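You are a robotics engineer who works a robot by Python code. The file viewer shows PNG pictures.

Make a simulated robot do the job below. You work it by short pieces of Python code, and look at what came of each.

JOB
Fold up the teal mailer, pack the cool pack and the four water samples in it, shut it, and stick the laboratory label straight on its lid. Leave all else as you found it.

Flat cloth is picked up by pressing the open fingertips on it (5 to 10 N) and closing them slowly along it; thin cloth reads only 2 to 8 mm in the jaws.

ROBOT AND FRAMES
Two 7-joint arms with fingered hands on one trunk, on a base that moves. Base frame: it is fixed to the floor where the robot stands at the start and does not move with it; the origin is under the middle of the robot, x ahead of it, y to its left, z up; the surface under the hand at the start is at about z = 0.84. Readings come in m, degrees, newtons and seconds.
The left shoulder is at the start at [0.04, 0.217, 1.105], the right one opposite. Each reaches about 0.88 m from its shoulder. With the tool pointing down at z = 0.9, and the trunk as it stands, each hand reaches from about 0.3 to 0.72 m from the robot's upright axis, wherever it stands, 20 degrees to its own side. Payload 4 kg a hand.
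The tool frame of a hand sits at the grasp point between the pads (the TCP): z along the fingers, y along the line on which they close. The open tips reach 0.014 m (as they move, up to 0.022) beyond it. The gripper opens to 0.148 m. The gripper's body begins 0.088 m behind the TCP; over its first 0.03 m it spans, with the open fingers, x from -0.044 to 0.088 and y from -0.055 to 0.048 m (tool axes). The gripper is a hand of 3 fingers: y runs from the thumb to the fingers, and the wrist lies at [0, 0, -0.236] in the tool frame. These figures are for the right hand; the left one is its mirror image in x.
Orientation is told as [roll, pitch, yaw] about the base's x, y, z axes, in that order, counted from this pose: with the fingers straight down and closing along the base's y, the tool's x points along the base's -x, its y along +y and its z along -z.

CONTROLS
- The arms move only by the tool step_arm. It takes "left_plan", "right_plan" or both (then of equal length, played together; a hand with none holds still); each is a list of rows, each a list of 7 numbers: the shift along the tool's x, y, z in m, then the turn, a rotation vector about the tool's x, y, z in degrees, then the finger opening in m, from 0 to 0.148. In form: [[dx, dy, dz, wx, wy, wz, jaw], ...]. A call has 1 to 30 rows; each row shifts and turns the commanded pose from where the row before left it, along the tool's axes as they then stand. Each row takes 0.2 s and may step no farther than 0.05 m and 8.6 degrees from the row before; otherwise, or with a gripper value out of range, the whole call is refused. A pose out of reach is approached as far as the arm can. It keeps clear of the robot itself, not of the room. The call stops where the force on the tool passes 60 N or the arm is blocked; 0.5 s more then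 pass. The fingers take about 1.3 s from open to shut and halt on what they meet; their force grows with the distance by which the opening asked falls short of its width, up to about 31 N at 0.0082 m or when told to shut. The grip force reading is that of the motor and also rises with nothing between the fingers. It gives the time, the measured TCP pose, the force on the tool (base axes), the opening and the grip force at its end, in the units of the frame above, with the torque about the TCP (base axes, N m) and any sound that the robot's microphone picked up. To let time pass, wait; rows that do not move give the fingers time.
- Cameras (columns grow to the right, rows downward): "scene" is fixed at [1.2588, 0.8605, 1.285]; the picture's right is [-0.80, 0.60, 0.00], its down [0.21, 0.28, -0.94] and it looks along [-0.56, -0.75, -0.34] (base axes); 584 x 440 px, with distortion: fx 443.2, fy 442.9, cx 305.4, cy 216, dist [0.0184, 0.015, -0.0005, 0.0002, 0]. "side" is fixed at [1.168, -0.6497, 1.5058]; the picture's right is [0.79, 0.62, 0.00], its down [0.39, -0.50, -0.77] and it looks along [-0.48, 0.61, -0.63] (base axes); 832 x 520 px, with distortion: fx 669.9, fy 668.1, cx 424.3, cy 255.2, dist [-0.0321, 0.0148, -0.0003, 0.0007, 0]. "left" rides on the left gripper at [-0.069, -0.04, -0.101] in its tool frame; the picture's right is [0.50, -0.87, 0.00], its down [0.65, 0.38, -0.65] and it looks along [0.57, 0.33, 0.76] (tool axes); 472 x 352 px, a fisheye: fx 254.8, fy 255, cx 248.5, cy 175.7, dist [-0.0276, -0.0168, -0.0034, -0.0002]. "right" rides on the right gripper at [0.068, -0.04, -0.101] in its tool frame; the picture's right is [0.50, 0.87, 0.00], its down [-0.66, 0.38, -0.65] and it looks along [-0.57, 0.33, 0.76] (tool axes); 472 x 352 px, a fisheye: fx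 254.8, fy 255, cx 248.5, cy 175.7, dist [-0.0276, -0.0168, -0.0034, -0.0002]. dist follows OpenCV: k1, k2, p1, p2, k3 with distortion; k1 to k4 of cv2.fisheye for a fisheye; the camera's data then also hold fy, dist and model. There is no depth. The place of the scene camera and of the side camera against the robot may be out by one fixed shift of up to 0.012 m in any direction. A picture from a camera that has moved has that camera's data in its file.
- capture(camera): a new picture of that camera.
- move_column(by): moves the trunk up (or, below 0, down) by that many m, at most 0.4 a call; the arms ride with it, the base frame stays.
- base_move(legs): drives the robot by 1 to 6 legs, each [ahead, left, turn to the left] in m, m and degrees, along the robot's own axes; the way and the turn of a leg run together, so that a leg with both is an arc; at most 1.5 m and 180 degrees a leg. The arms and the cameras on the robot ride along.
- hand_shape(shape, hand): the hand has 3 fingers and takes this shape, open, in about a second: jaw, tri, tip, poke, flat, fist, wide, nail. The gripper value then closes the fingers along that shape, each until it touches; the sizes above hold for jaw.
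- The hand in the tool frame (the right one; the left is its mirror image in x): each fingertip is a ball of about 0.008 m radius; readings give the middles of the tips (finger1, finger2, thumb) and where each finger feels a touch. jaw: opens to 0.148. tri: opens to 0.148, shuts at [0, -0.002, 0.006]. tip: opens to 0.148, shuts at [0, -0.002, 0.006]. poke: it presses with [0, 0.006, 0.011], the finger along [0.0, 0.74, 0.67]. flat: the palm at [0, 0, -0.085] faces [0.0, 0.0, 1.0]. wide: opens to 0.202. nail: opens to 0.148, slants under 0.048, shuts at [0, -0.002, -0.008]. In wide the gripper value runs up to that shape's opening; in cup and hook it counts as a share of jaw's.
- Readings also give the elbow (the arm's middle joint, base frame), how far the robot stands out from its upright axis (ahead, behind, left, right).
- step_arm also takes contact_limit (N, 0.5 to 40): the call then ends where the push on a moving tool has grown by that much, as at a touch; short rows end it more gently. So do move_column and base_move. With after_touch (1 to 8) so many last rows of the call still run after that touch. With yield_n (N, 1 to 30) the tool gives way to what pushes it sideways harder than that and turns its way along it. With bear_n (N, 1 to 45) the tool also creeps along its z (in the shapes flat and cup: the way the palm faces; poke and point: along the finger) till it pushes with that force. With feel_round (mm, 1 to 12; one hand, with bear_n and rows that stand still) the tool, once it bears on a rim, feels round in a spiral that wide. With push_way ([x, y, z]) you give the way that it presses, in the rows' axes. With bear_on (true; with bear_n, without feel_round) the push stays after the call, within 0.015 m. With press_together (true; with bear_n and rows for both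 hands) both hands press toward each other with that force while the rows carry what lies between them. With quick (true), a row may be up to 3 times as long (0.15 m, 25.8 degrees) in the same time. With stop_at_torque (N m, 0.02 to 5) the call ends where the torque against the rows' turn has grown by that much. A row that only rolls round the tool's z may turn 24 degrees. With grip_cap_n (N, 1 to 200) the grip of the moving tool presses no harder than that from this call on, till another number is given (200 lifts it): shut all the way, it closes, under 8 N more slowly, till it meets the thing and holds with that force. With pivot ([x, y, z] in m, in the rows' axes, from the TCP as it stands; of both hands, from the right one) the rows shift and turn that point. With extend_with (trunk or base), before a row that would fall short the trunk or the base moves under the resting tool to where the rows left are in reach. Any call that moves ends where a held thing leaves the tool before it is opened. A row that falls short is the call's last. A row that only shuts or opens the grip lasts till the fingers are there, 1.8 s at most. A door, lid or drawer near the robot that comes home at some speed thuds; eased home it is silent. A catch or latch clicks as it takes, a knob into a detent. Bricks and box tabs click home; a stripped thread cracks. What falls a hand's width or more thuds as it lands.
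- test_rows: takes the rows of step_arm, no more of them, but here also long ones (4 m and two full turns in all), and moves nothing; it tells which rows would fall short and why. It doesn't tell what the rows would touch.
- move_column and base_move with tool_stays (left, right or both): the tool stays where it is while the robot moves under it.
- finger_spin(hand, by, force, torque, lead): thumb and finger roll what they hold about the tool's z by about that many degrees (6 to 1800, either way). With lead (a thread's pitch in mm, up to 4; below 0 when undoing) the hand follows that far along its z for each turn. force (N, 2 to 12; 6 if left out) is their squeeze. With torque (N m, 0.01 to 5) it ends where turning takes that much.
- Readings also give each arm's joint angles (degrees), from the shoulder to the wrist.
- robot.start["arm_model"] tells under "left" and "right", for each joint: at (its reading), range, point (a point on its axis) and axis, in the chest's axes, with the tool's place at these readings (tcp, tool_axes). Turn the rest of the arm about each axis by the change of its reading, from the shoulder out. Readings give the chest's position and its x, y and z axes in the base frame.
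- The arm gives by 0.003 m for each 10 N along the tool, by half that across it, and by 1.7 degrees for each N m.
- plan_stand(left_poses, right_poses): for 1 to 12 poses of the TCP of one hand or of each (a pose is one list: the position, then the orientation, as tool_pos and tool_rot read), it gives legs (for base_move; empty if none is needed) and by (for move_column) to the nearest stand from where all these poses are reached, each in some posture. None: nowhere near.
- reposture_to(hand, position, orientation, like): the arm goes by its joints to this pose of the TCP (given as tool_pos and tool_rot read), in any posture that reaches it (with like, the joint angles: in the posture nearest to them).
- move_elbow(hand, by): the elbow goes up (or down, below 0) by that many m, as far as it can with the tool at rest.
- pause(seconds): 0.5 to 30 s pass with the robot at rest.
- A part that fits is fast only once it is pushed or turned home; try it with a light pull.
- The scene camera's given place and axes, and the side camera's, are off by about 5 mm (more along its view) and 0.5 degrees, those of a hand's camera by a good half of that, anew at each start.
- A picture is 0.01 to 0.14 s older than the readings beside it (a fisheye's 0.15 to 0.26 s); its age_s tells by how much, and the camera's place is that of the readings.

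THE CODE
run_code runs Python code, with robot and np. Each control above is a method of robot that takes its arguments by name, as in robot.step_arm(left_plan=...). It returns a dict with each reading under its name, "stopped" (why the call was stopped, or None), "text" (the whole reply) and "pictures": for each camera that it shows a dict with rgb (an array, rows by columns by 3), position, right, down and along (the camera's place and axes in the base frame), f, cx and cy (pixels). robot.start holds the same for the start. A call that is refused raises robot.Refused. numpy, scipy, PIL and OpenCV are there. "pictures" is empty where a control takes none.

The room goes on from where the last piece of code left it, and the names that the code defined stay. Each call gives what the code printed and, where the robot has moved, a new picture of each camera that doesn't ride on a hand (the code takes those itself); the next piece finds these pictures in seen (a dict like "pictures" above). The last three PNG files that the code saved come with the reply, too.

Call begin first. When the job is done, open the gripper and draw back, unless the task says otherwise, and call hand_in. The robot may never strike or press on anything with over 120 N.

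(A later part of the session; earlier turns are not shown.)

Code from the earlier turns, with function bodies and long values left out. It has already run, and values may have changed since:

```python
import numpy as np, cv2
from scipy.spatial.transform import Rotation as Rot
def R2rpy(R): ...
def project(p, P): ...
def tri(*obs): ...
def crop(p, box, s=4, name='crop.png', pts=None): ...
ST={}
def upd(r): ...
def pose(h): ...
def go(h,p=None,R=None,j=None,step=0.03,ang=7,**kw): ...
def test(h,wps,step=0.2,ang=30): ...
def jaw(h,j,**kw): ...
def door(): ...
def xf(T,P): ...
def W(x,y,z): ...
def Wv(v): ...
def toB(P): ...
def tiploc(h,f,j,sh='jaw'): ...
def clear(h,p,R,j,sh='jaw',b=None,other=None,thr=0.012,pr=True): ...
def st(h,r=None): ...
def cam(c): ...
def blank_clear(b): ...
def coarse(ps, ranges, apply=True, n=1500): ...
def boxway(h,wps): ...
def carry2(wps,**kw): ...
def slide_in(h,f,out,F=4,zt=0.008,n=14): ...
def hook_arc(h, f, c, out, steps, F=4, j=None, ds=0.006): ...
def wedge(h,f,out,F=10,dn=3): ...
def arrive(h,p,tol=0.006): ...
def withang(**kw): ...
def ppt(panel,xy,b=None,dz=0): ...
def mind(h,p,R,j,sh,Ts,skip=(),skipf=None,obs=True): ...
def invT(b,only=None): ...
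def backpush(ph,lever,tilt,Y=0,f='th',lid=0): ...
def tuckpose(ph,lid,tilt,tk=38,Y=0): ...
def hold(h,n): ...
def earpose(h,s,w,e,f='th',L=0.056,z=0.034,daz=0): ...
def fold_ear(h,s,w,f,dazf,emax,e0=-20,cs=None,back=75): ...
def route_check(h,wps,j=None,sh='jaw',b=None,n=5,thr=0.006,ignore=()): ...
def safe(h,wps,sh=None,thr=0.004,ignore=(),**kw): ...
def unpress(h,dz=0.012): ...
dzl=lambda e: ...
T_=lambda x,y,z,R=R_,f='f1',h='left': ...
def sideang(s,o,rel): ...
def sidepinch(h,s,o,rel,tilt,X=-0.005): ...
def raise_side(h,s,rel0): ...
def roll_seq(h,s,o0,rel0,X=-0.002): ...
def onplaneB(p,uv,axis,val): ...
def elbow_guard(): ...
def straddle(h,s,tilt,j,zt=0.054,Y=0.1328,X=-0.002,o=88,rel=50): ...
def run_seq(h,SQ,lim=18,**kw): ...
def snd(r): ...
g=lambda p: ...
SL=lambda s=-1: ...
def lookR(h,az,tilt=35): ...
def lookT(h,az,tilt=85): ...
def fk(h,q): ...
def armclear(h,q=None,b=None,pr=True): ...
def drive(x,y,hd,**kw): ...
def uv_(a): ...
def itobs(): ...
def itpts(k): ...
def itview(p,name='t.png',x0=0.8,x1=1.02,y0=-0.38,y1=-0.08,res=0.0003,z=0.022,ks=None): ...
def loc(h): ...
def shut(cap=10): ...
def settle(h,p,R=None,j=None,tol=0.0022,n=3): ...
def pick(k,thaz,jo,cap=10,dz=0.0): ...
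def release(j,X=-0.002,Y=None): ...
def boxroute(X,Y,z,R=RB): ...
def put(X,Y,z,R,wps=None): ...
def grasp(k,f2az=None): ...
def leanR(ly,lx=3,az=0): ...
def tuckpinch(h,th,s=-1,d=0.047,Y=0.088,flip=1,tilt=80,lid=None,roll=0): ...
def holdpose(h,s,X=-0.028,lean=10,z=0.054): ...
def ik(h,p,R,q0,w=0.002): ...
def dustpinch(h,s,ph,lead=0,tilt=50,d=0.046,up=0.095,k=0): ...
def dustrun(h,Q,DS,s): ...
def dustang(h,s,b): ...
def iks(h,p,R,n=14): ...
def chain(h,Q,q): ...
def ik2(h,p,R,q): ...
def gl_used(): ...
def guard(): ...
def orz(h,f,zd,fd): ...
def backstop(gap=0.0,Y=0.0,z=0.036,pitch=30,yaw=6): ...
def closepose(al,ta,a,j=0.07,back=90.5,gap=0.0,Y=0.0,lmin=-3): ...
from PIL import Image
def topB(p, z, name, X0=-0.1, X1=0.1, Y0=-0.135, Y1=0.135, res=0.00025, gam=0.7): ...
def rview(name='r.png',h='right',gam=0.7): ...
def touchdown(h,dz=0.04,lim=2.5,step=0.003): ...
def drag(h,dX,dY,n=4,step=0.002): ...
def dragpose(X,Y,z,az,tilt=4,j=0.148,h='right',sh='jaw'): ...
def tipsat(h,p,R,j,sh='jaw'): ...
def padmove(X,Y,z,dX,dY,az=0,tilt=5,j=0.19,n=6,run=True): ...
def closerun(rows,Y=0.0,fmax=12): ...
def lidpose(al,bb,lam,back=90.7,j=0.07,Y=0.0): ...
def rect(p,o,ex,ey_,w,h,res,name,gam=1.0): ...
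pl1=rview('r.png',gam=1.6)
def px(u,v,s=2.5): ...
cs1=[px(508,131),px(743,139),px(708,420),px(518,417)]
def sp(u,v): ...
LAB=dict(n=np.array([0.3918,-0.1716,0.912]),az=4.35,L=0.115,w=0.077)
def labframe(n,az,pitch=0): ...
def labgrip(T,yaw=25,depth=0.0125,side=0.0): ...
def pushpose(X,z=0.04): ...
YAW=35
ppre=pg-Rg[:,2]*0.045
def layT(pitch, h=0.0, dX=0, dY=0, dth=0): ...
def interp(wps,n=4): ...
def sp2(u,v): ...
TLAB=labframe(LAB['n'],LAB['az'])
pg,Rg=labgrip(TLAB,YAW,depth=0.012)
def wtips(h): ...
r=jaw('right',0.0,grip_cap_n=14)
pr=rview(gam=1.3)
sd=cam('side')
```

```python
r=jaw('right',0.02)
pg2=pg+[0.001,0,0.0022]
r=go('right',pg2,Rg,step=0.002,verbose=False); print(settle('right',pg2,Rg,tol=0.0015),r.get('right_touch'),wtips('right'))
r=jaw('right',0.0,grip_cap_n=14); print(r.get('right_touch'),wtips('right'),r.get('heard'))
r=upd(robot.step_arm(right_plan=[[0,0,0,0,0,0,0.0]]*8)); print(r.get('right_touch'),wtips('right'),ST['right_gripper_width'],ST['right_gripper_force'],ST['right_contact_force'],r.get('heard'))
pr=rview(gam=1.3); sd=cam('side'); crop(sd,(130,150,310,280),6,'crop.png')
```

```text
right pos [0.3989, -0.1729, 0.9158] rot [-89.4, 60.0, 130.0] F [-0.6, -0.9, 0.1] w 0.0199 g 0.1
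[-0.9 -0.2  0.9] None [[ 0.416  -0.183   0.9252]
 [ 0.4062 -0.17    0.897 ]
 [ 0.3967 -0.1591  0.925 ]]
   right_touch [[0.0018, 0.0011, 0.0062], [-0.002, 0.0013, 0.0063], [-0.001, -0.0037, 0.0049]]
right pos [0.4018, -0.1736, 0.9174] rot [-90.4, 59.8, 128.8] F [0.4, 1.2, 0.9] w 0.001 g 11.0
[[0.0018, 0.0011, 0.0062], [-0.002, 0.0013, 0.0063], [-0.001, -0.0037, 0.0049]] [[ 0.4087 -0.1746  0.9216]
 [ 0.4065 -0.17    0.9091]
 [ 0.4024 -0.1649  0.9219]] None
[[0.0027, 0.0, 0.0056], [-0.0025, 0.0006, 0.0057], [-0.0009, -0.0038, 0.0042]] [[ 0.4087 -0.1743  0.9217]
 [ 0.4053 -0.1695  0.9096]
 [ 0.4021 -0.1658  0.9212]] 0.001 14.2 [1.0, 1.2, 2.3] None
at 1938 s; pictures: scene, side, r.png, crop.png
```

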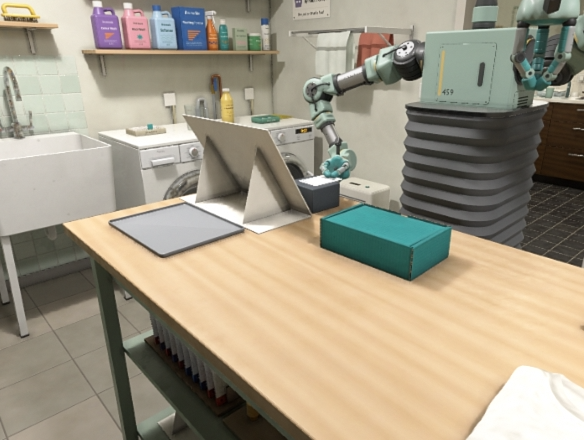

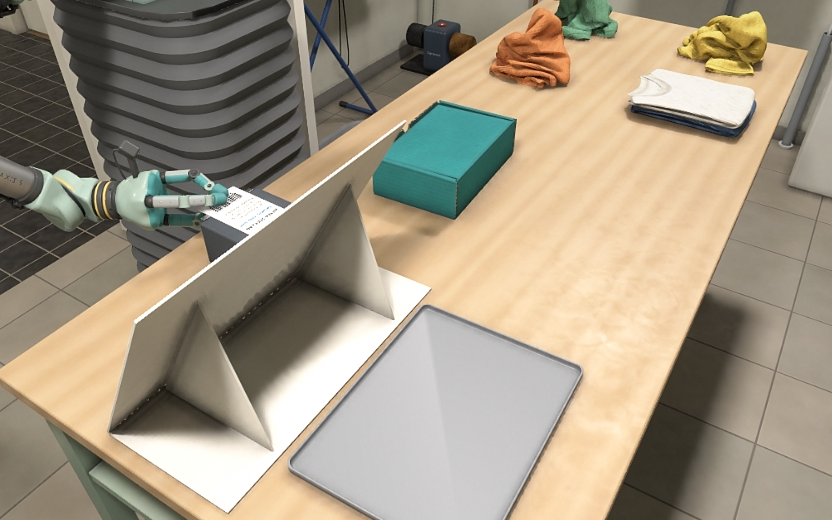

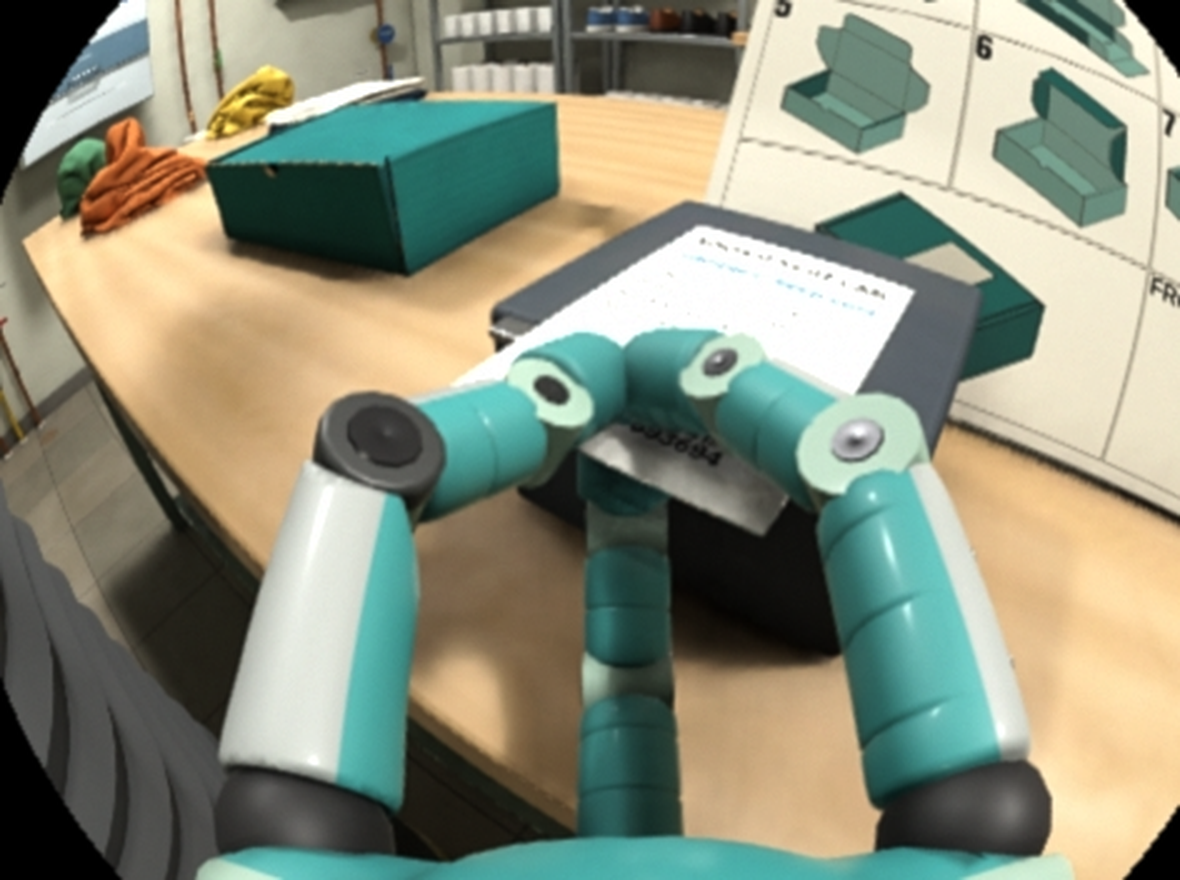

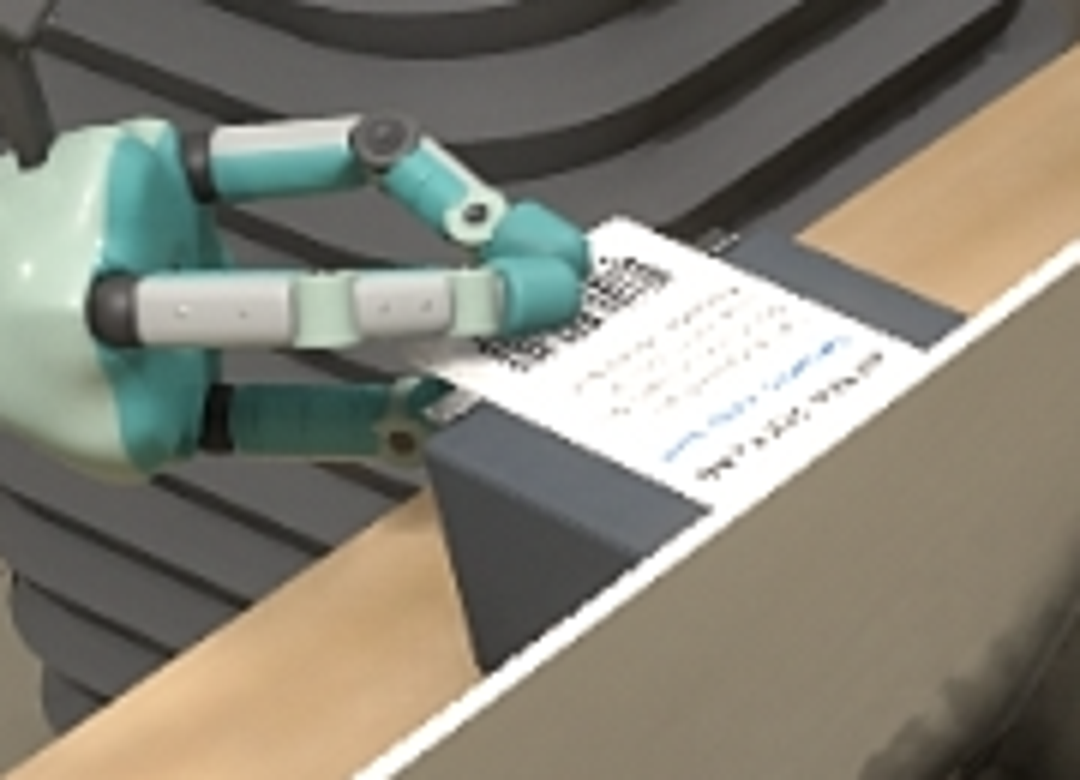

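```python
pG,RG=pose('right'); ax=TLAB[:3,0]
for d_ in (0.003,0.007,0.012):
    r=go('right',pG-ax*d_+[0,0,d_*0.5],Rg,step=0.0015,verbose=False); print(d_,r['stopped'],np.round(pose('right')[0]-pG,4),ST['right_contact_force'],ST['right_gripper_width'],ST['right_gripper_force'],r.get('right_touch'),r.get('heard'))
    if r['stopped'] or np.linalg.norm(ST['right_contact_force'])>9: break
pr=rview(gam=1.3); sd=cam('side'); crop(sd,(130,150,310,280),6,'crop.png')
```

```text
0.003 None [-0.0006  0.0005  0.0012] [5.5, 1.9, 0.3] 0.0003 13.9 [None, [-0.0018, 0.0021, 0.0058], [-0.0009, -0.0038, 0.0044]] None
0.007 None [-0.0099 -0.0025  0.0035] [-0.9, 0.3, 0.2] 0.0 9.5 [None, [-0.0021, 0.0009, 0.0057], None] None
0.012 None [-0.0132  0.0007  0.0057] [-0.7, 0.8, 0.5] 0.0 9.7 [None, [-0.0017, 0.0008, 0.0065], None] None
at 1945 s; pictures: scene, side, r.png, crop.png
```

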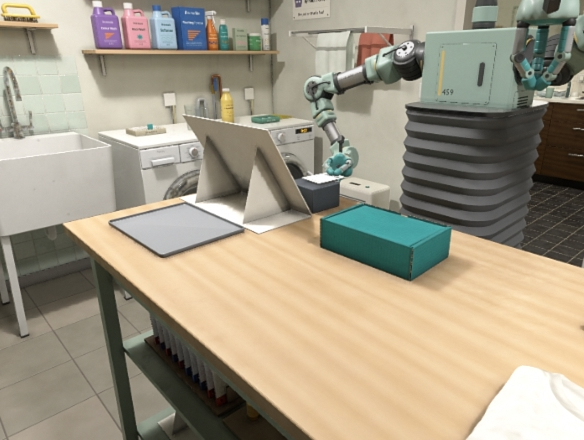

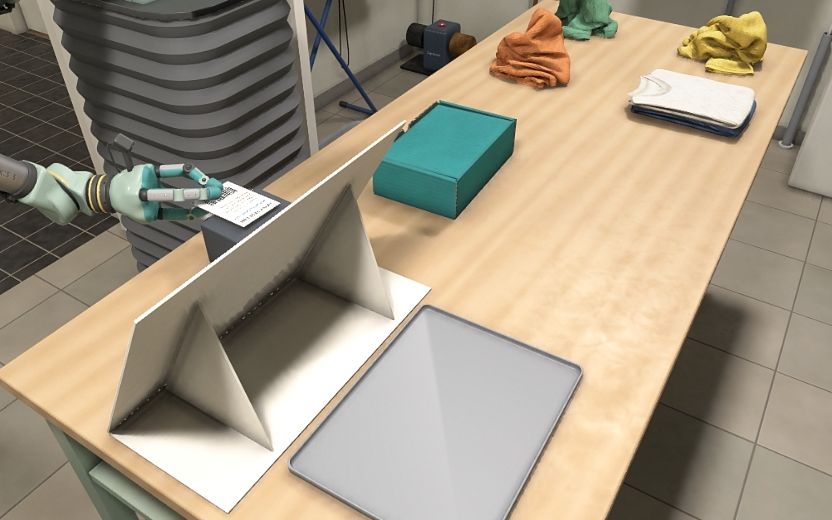

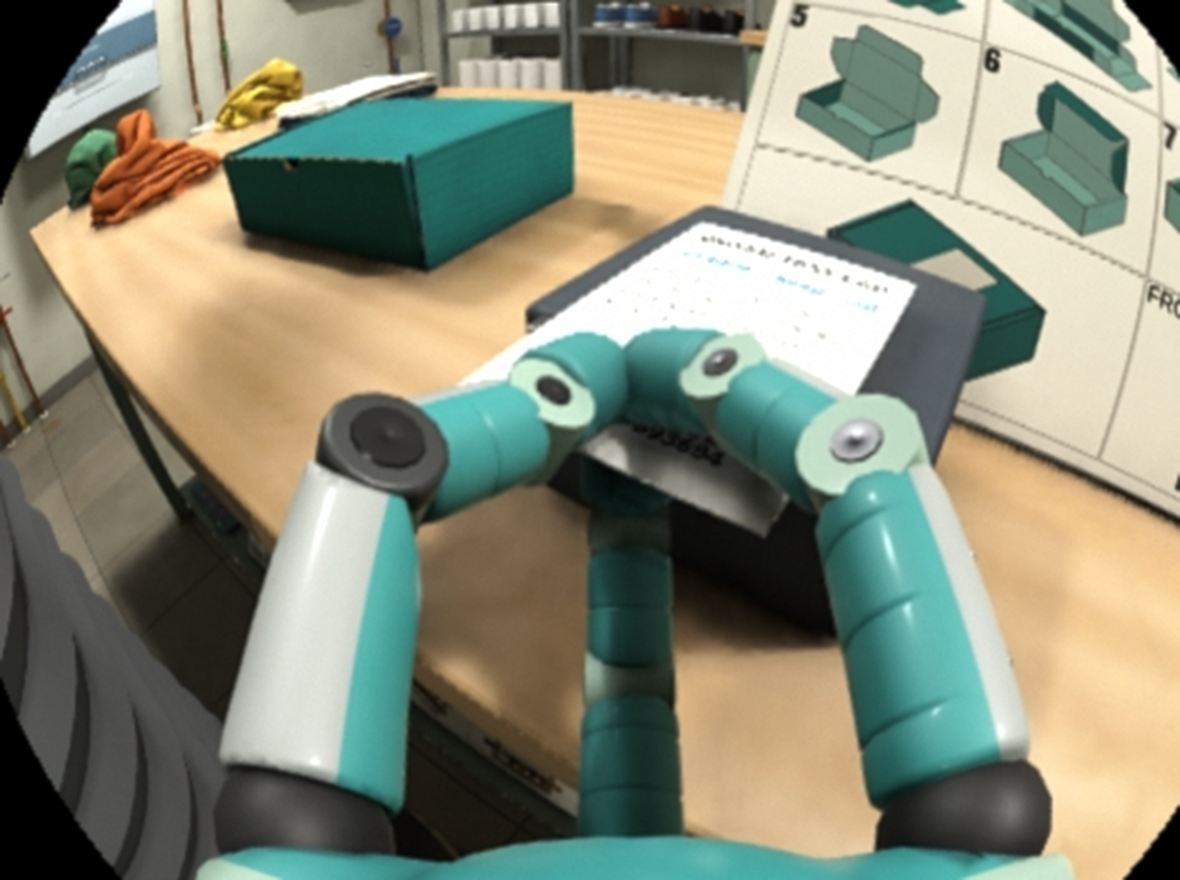

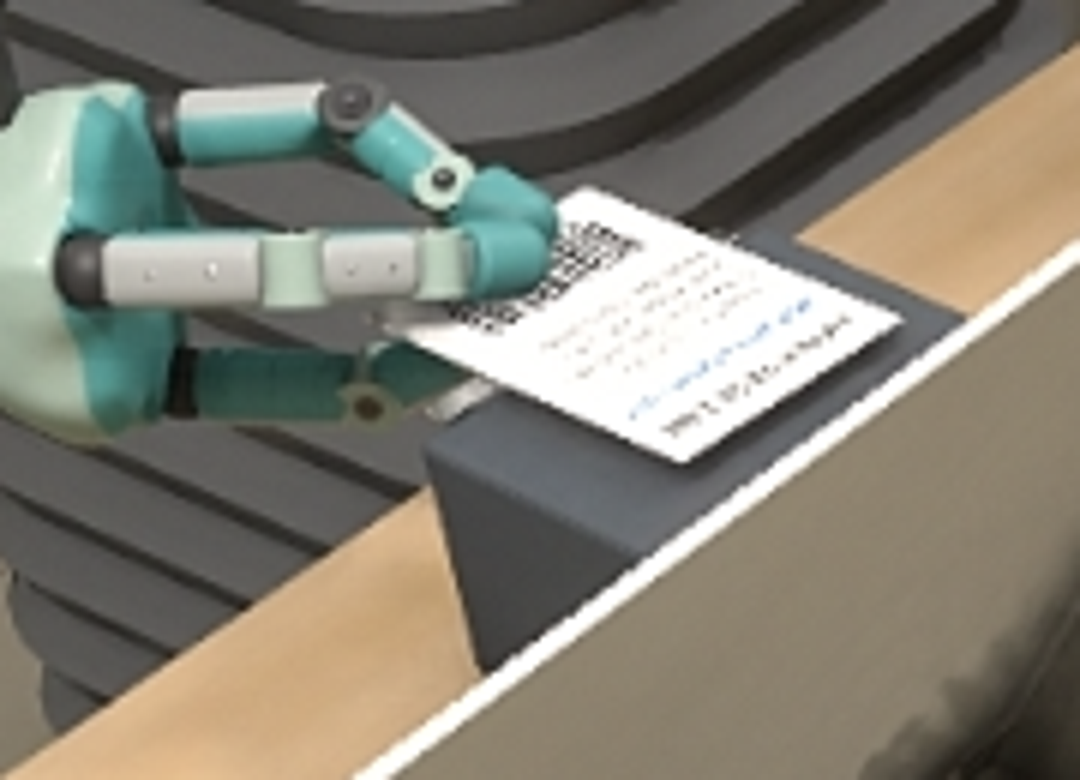

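```python
p,R=pose('right')
r=go('right',p+[0.0,0,0.02],Rg,step=0.005,verbose=False)
r=go('right',p+[0.02,0.02,0.06],Rg,step=0.008,verbose=False); print(r['stopped'],ST['right_gripper_force'],r.get('right_touch'))
pr=rview(gam=1.3); sd=cam('side'); crop(sd,(150,110,330,240),6,'crop.png')
def T4(p,R): T=np.eye(4); T[:3,:3]=R; T[:3,3]=p; return T
GL=np.linalg.inv(T4(pG,RG))@TLAB
LC=np.array([[0,-0.0385,0],[0,0.0385,0],[0.115,0.0385,0],[0.115,-0.0385,0]])
Cw=xf(T4(*pose('right'))@GL,LC); print(np.round(Cw,4))
print(np.round((np.array(project(pr,Cw))+0.5)*2.5-0.5), np.round((np.array(project(sd,Cw))-[150,110]+0.5)*6-0.5))
```

```text
None 10.1 [None, [-0.0013, 0.0013, 0.0061], None]
[[ 0.4023 -0.1891  0.9789]
 [ 0.3957 -0.1124  0.9785]
 [ 0.5103 -0.1026  0.9785]
 [ 0.5169 -0.1793  0.979 ]]
[[759. 543.]
 [447. 394.]
 [696. 232.]
 [910. 297.]] [[304. 349.]
 [535. 219.]
 [870. 351.]
 [645. 495.]]
at 1952 s; pictures: scene, side, r.png, crop.png
```

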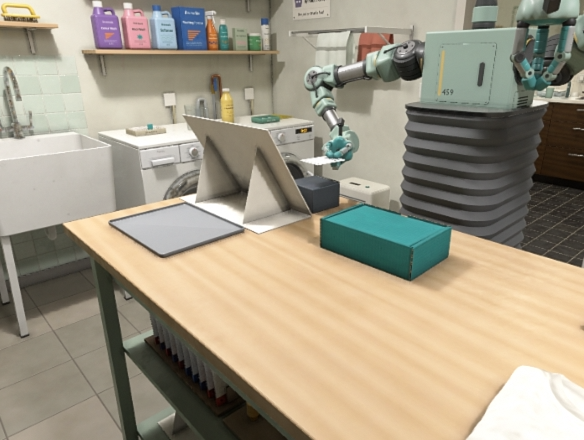

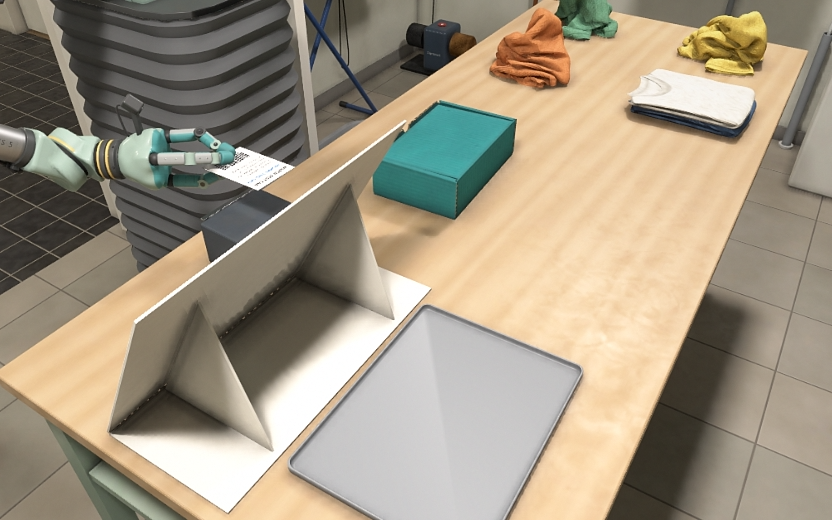

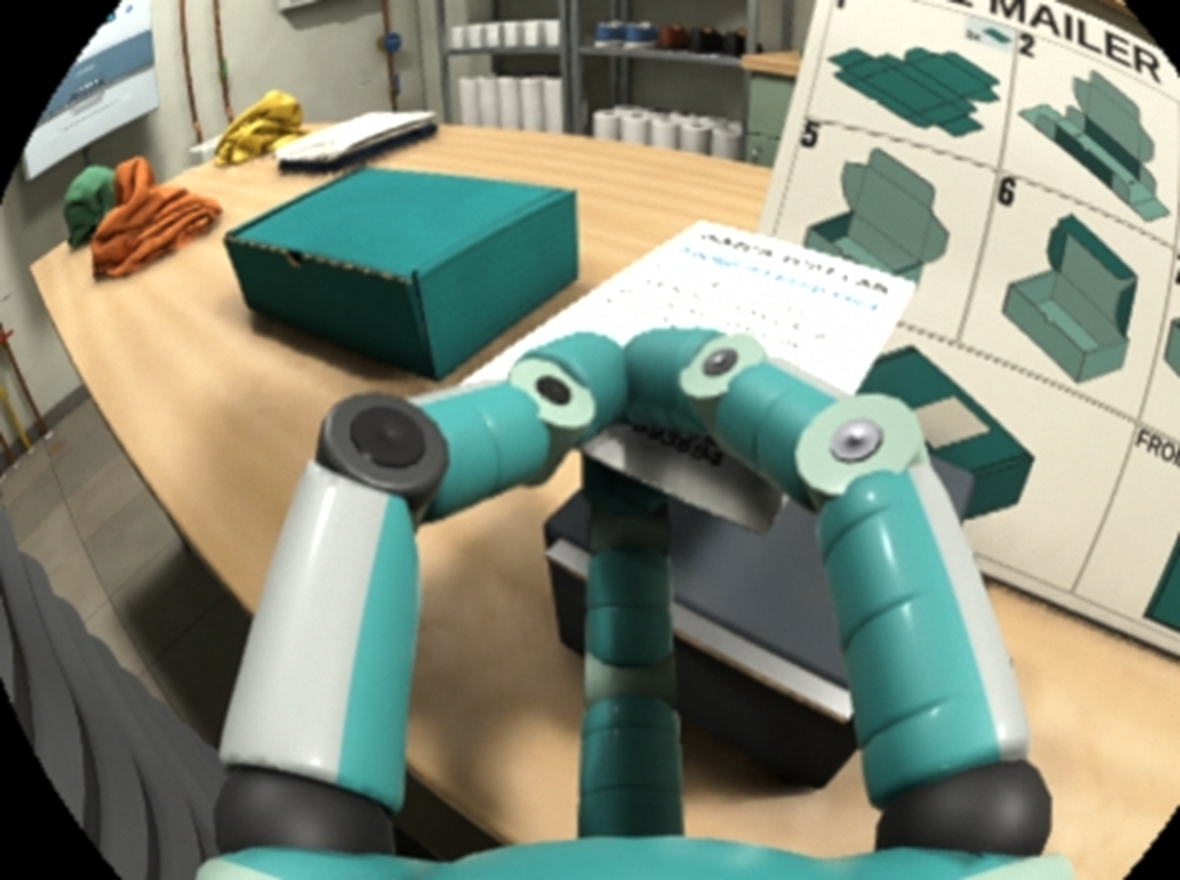

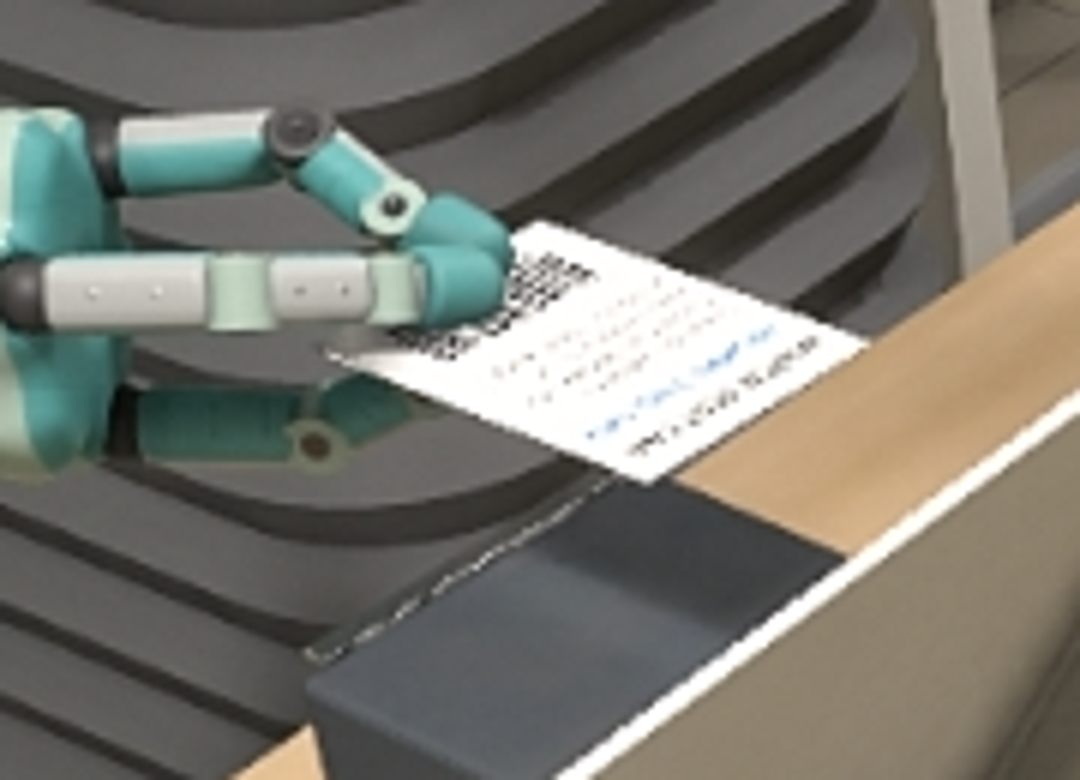

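```python
from scipy.optimize import least_squares
def fitlab(obs,G0,Th,prior=(0.003,3.0)):
    def mk(x): D=np.eye(4); D[:3,:3]=Rot.from_rotvec(np.radians(x[3:])).as_matrix(); D[:3,3]=x[:3]; return G0@D
    def f(x):
        Cw=xf(Th@mk(x),LC); r_=[np.array(project(p_,Cw[i:i+1]))[0]-uv for p_,i,uv in obs]
        return np.r_[np.concatenate(r_),x[:3]/prior[0]*0.5,x[3:]/prior[1]*0.5]
    s=least_squares(f,np.zeros(6),x_scale=[0.001]*3+[1]*3); print('lab fit',np.round(s.x[:3]*1000,1),np.round(s.x[3:],2),'res',np.round(s.fun[:-6],1)); return mk(s.x)
def sp3(u,v): return np.array((150+(u+0.5)/6-0.5,110+(v+0.5)/6-0.5))
obs=[(pr,0,px(765,535)),(pr,2,px(702,220)),(pr,3,px(916,283)),(sd,1,sp3(537,220)),(sd,2,sp3(872,345)),(sd,3,sp3(646,486))]
GL=fitlab(obs,GL,T4(*pose('right')))
def handfor(T): Th=T@np.linalg.inv(GL); return Th[:3,3],Th[:3,:3]
for pitch in (20,22,24,26):
    pp,Rpp=handfor(layT(pitch)); print(pitch,np.round(pp,4),end=' '); clear('right',pp,Rpp,0.0,thr=0.03); clear('right',pp,Rpp,0.015,thr=0.03)
PIT=24
pp,Rpp=handfor(layT(PIT,0.03))
wr=[(np.array([0.45,-0.04,1.0]),Rg),(np.array([0.51,0.09,1.02]),Rpp),(pp,Rpp)]
test('right',wr+[handfor(layT(PIT,0))])
for p_,R_ in interp([pose('right')]+wr,2): print(np.round(xf(T4(p_,R_)@GL,LC)[3],3),end=' ')
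```

```text
lab fit [ 2.  -0.3  0.5] [-0.29 -1.82 -0.32] res [ 0.2 -0.1 -0.2  0.1  0.1  0.5  0.5  0.2  0.1 -0.6 -0.3 -0.4]
20 [0.5217 0.1791 0.9547]   clear front:3(f2p) lid:9(f2p) tuck:9(f2p)
  clear front:-3(f2p) lid:5(f2m) tuck:5(f2m)
22 [0.5231 0.1793 0.9581]   clear front:8(f2p) lid:13(f2p) tuck:13(f2p)
  clear front:2(f2p) lid:9(f2p) tuck:9(f2p)
24 [0.5247 0.1796 0.9615]   clear front:13(f2p) lid:18(f2p) tuck:18(f2p)
  clear front:7(f2p) lid:14(f2p) tuck:14(f2p)
26 [0.5264 0.1799 0.9649]   clear front:18(f2p) lid:22(f2p) tuck:22(f2p)
  clear front:12(f2p) lid:18(f2p) tuck:18(f2p)
right test: every row is in reach
right fingertips at the last pose, as now bent (base frame): [[0.535, 0.179, 0.964], [0.527, 0.183, 0.954], [0.528, 0.187, 0.966]]
[ 0.519 -0.18   0.983] [ 0.539 -0.124  0.992] [ 0.559 -0.068  1.   ] [0.588 0.001 0.986] [0.611 0.07  0.973] [0.618 0.115 0.959] [0.626 0.16  0.945]
at 1955 s; pictures: scene, side
```

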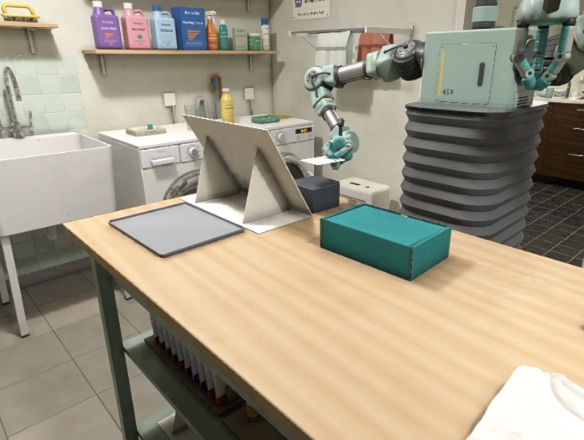

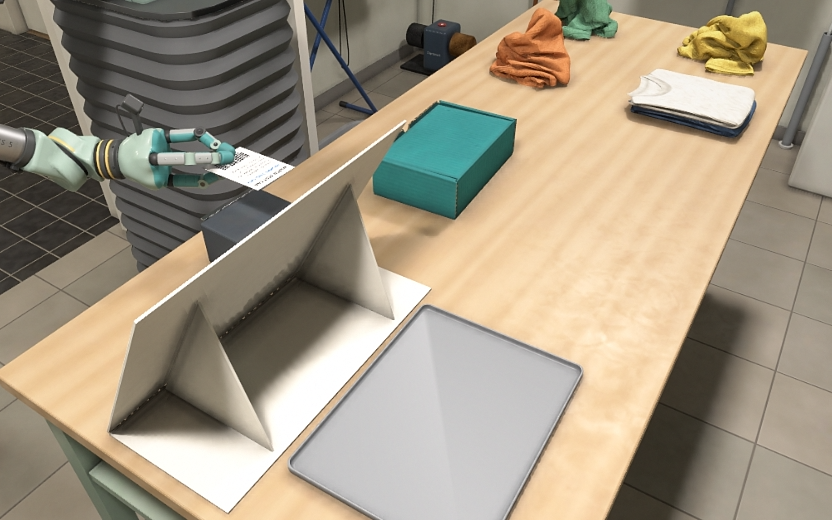

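```python
guard()
PIT=23
pp,Rpp=handfor(layT(PIT,0.03))
wr=[(np.array([0.45,-0.04,1.0]),Rg),(np.array([0.51,0.09,1.02]),Rpp),(pp,Rpp)]
safe('right',wr,step=0.015,ang=4); armclear('right'); print(ST['right_joint angles'],ST['right_gripper_force'])
from PIL import ImageDraw
def labview(name='v.png',cs=('side','scene','right','left'),half=0.13,tgt=True):
    Cw=xf(T4(*pose('right'))@GL,LC); Ct=np.array([W(X_,Y_,0.0735+X_*0.03) for X_,Y_ in ((-0.0575,-0.0578),(-0.0575,0.0192),(0.0575,0.0192),(0.0575,-0.0578))])
    ims=[]; out={}
    for c_ in cs:
        p_=cam(c_); out[c_]=p_; c0=W(0,-0.02,0.08); u0=np.array(project(p_,np.array([c0])))[0]
        rad=half*p_['f']/np.linalg.norm(p_['position']-c0) if c_ in('side','scene') else 150
        box=(int(u0[0]-rad*1.33),int(u0[1]-rad),int(u0[0]+rad*1.33),int(u0[1]+rad)); im=Image.fromarray(p_['rgb']).crop(box); s_=620/im.width; im=im.resize((620,465),Image.LANCZOS); sy=465/(box[3]-box[1]); d=ImageDraw.Draw(im)
        for C_,col in ((Cw,(255,0,0)),(Ct,(255,255,0))):
            if C_ is Ct and not tgt: continue
            P_=np.concatenate([np.linspace(C_[i],C_[(i+1)%4],8) for i in range(4)]); uv=np.array(project(p_,P_))
            d.line([((u-box[0]+0.5)*s_,(v-box[1]+0.5)*sy) for u,v in uv],fill=col,width=1)
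        ims.append(np.array(im))
    while len(ims)<4: ims.append(ims[0]*0)
    Image.fromarray(np.vstack([np.hstack(ims[:2]),np.hstack(ims[2:])])).save(name); return out
PS=labview()
```

```text
route disp:23(f2p)
  arm right {}
[71.7, 26.9, -105.8, 121.2, 8.3, -67.7, -115.4] 9.8
at 1966 s; pictures: scene, side, v.png
```

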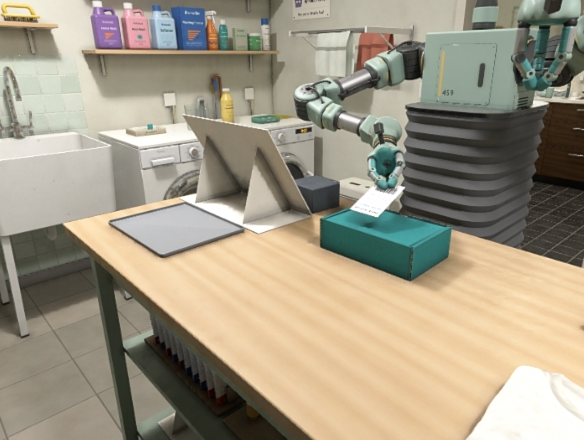

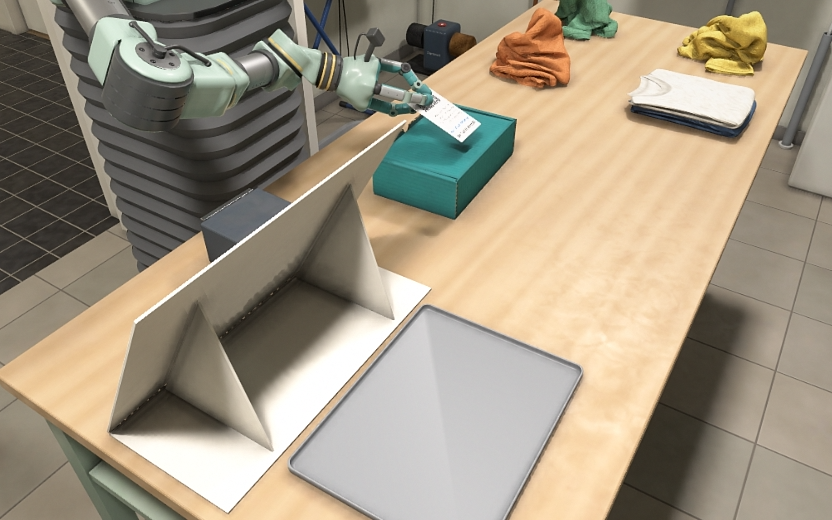

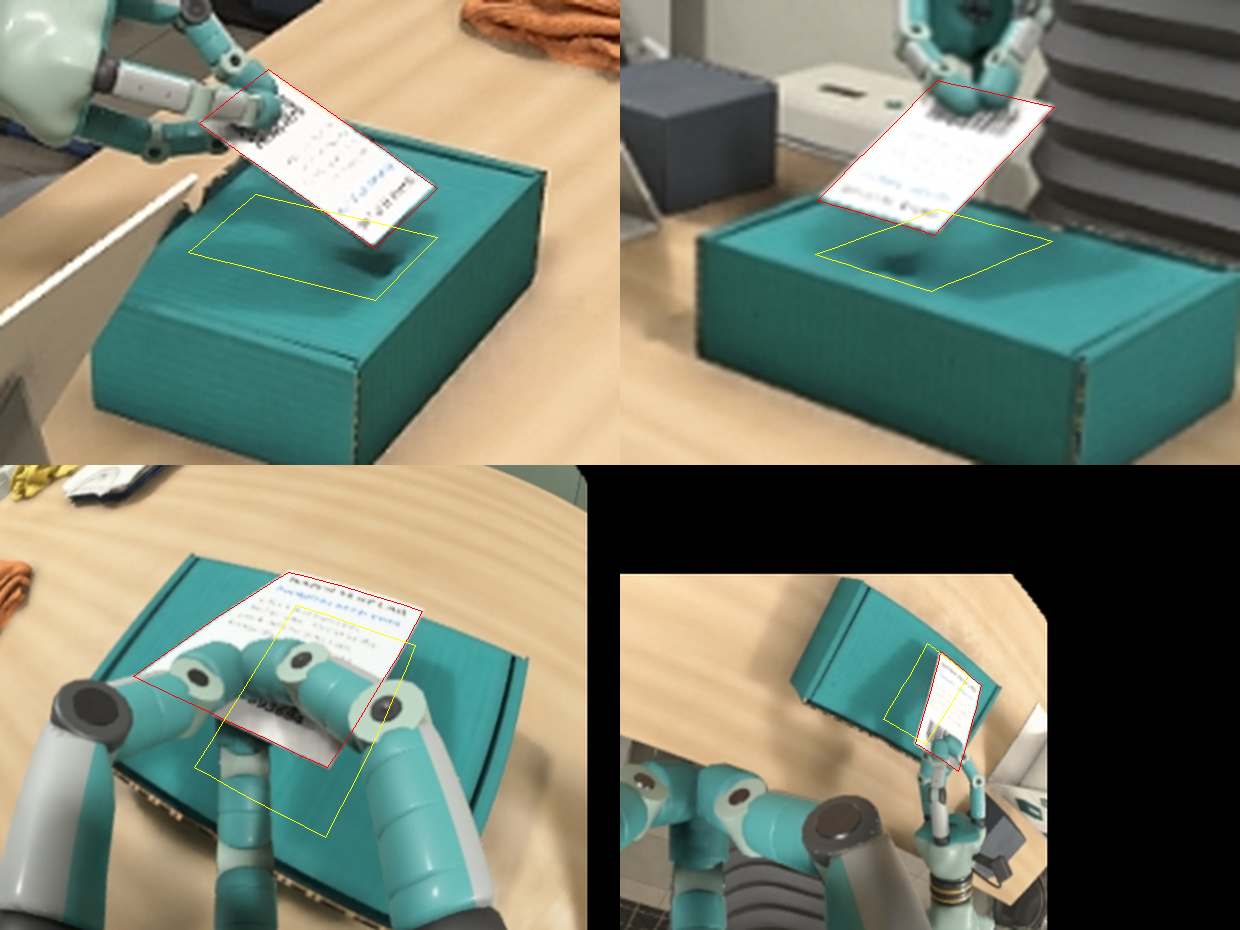

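```python
JP=0.045
def pinpose(X,z,lean=8,Y=-0.0193,j=JP):
    l=np.radians(lean); R=orz('left','th',Wv([np.sin(l),0,-np.cos(l)]),Wv([1,0,0]))
    mid=(np.array(tiploc('left','f1',j))+np.array(tiploc('left','f2',j)))/2
    return W(X,Y,z)-R@mid,R
pp,Rpp=handfor(layT(PIT,0.006))
r=go('right',pp,Rpp,step=0.004,ang=2,verbose=False); print(r['stopped'],settle('right',pp,Rpp,tol=0.0012))
pn,Rn=pinpose(0.055,0.0865); print(np.round(pn,3),R2rpy(Rn)); clear('left',pn,Rn,JP,thr=0.03)
wl=[(pn+[-0.02,0.12,0.14],Rn,JP),(pn+[0,0,0.06],Rn,JP),(pn+[0,0,0.035],Rn,JP)]
test('left',[(w[0],w[1]) for w in wl]+[(pn,Rn)])
safe('left',wl); st('left'); armclear('left'); print(ST['left_joint angles'],door())
PS=labview()
```

```text
None [-0.4  0.2  0.5]
[0.631 0.2   0.934] [-8.      0.     99.7101]
  clear back:16(f2d) lid:3(f1d)
left test: every row is in reach
left fingertips at the last pose, as now bent (base frame): [[0.63, 0.206, 0.927], [0.632, 0.196, 0.927], [0.64, 0.202, 0.929]]
  route 
left tips [[55.4, 7.4, 122.3], [55.0, -44.5, 121.6], [100.7, -18.0, 128.3]] F [0.2, -0.1, 0.1] touch None
  arm left {}
[96.2, 11.0, -113.1, 67.4, -105.5, 80.1, 35.0] 0.168
at 1976 s; pictures: scene, side, v.png
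```

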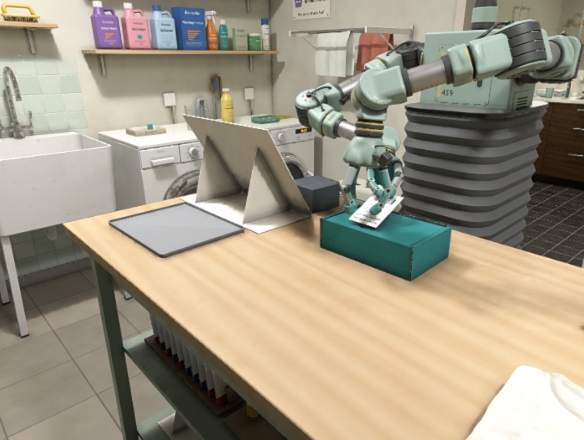

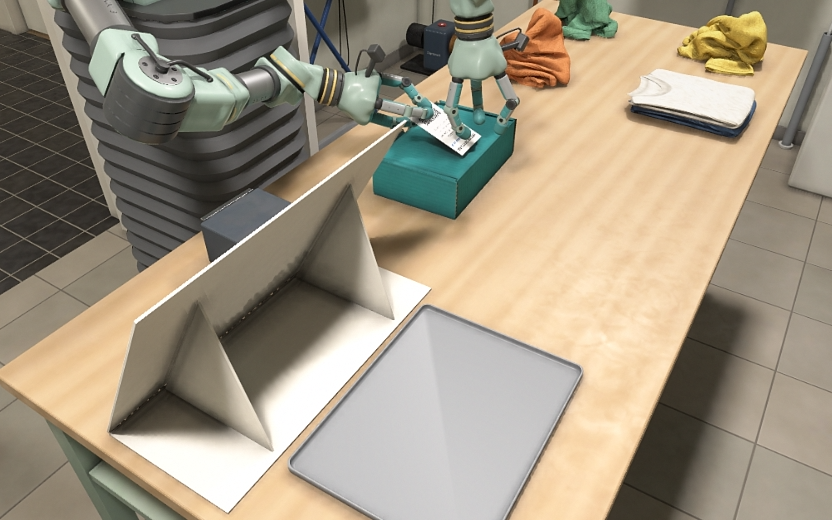

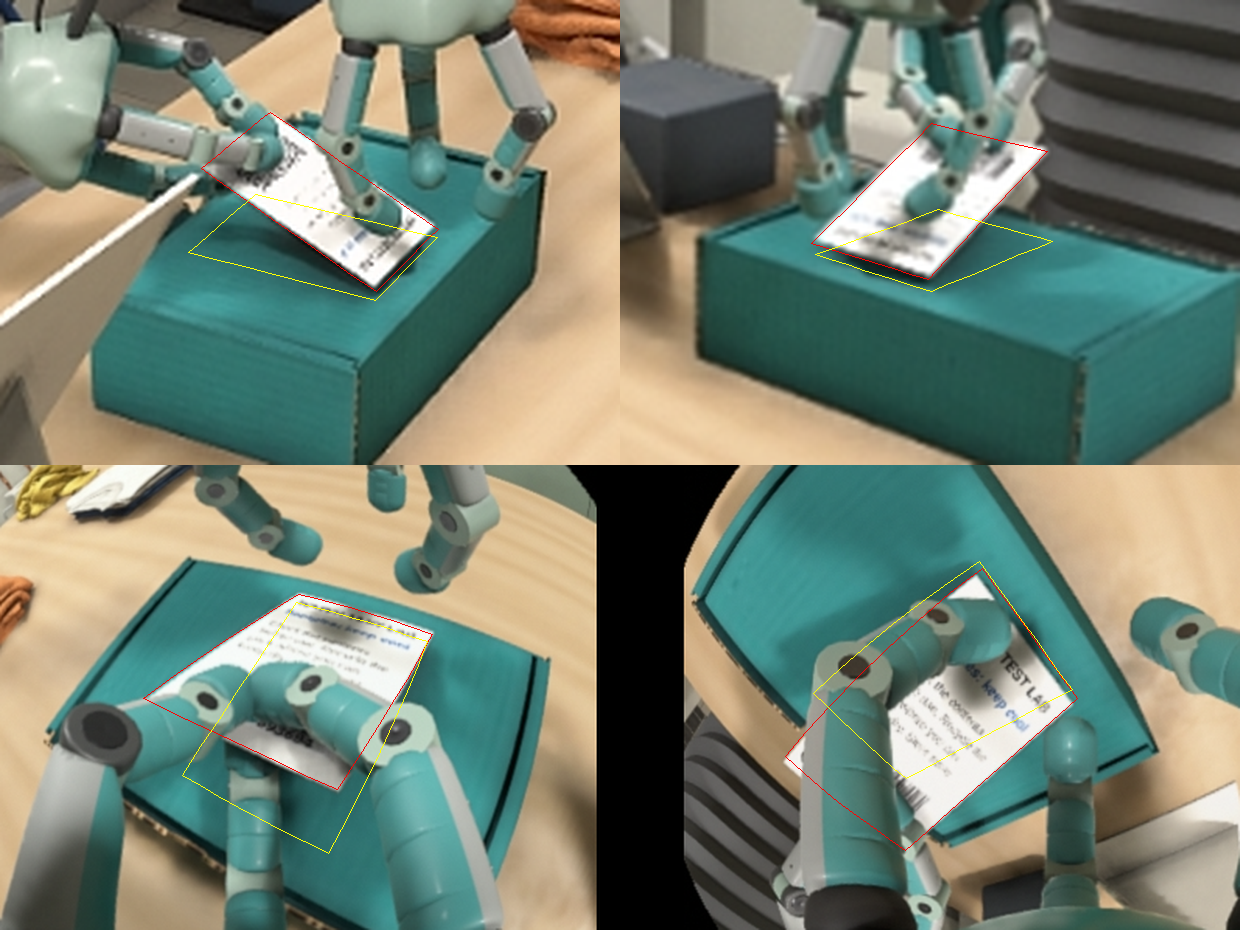

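```python
_=topB(PS['left'],0.0755,'t1.png',X0=-0.02,X1=0.10,Y0=-0.14,Y1=0.14,gam=1.2)
_=topB(PS['right'],0.0755,'t2.png',X0=-0.02,X1=0.10,Y0=-0.14,Y1=0.14,gam=1.2)
Image.fromarray(PS['left']['rgb']).resize((1180,880),Image.LANCZOS).save('r.png')
print(np.round(toB(xf(T4(*pose('right'))@GL,LC))*1000,1))
```

```text
[[-47.6 -59.5 126.3]
 [-47.4  17.5 126.5]
 [ 58.4  17.4  81.6]
 [ 58.3 -59.6  81.4]]
at 1976 s; pictures: t1.png, t2.png, r.png
```

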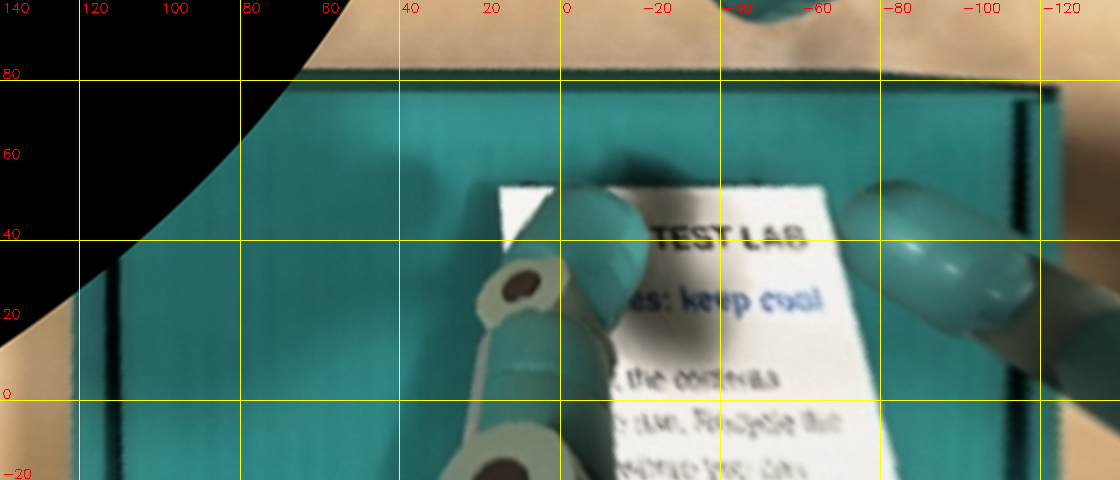

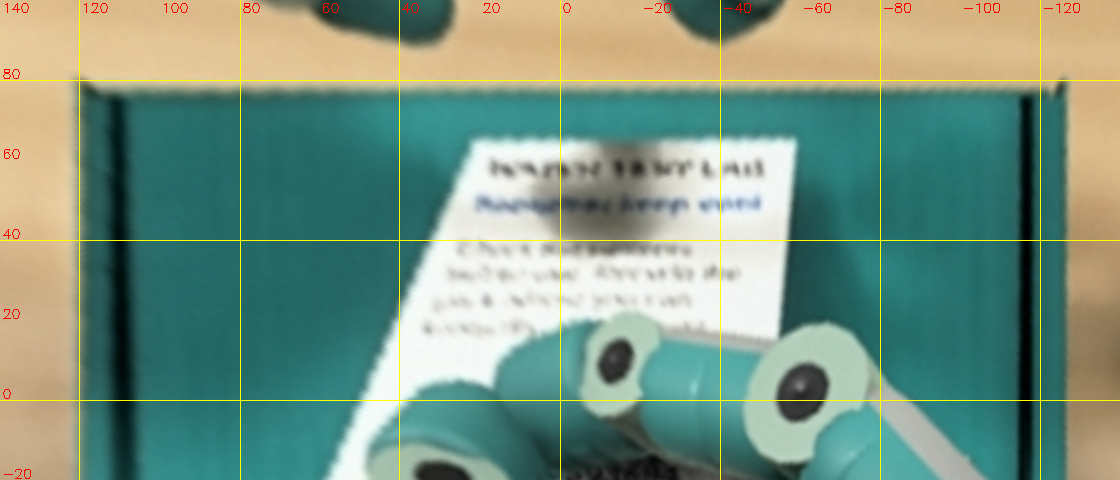

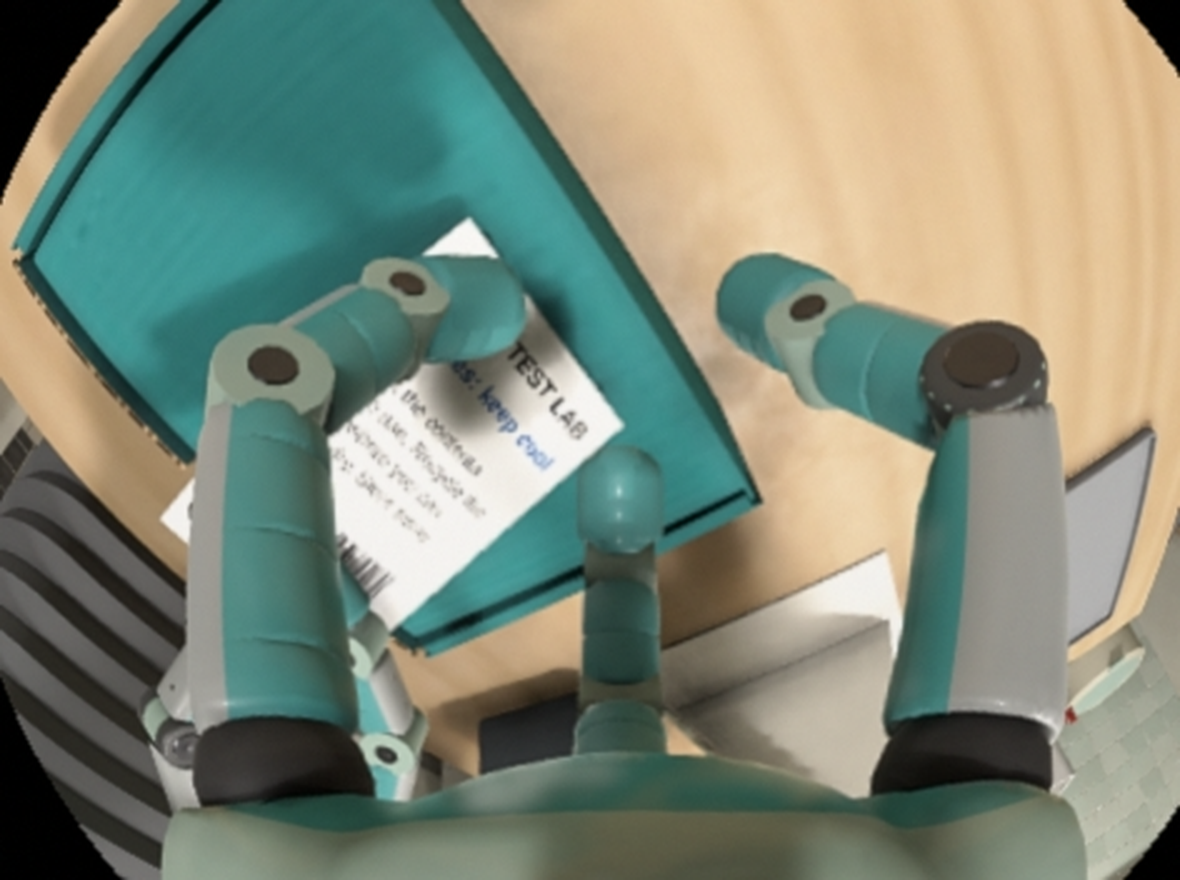

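```python
p,R=pose('right')
pt=p+Wv([-0.001,0,-0.0072])
r=go('right',pt,Rpp,step=0.0015,verbose=False); print(r['stopped'],settle('right',pt,Rpp,tol=0.0012),ST['right_contact_force'],r.get('right_touch'),r.get('heard'))
PS=labview()
_=topB(PS['left'],0.0755,'t1.png',X0=-0.02,X1=0.10,Y0=-0.14,Y1=0.14,gam=1.2)
_=topB(PS['right'],0.0755,'t2.png',X0=-0.02,X1=0.10,Y0=-0.14,Y1=0.14,gam=1.2)
print(np.round(toB(xf(T4(*pose('right'))@GL,LC))*1000,1), toB(PS['left']['position']),toB(PS['right']['position']))
```

```text
None [0.7 0.3 0.1] [0.0, -0.2, 0.2] [None, [-0.0021, 0.0011, 0.0065], None] None
[[-49.  -59.8 119.2]
 [-49.6  17.2 118.9]
 [ 56.5  17.8  74.6]
 [ 57.1 -59.2  74.9]] [[0.0931 0.046  0.2352]] [[-0.0792 -0.08    0.2241]]
at 1979 s; pictures: scene, side, v.png, t1.png, t2.png
```

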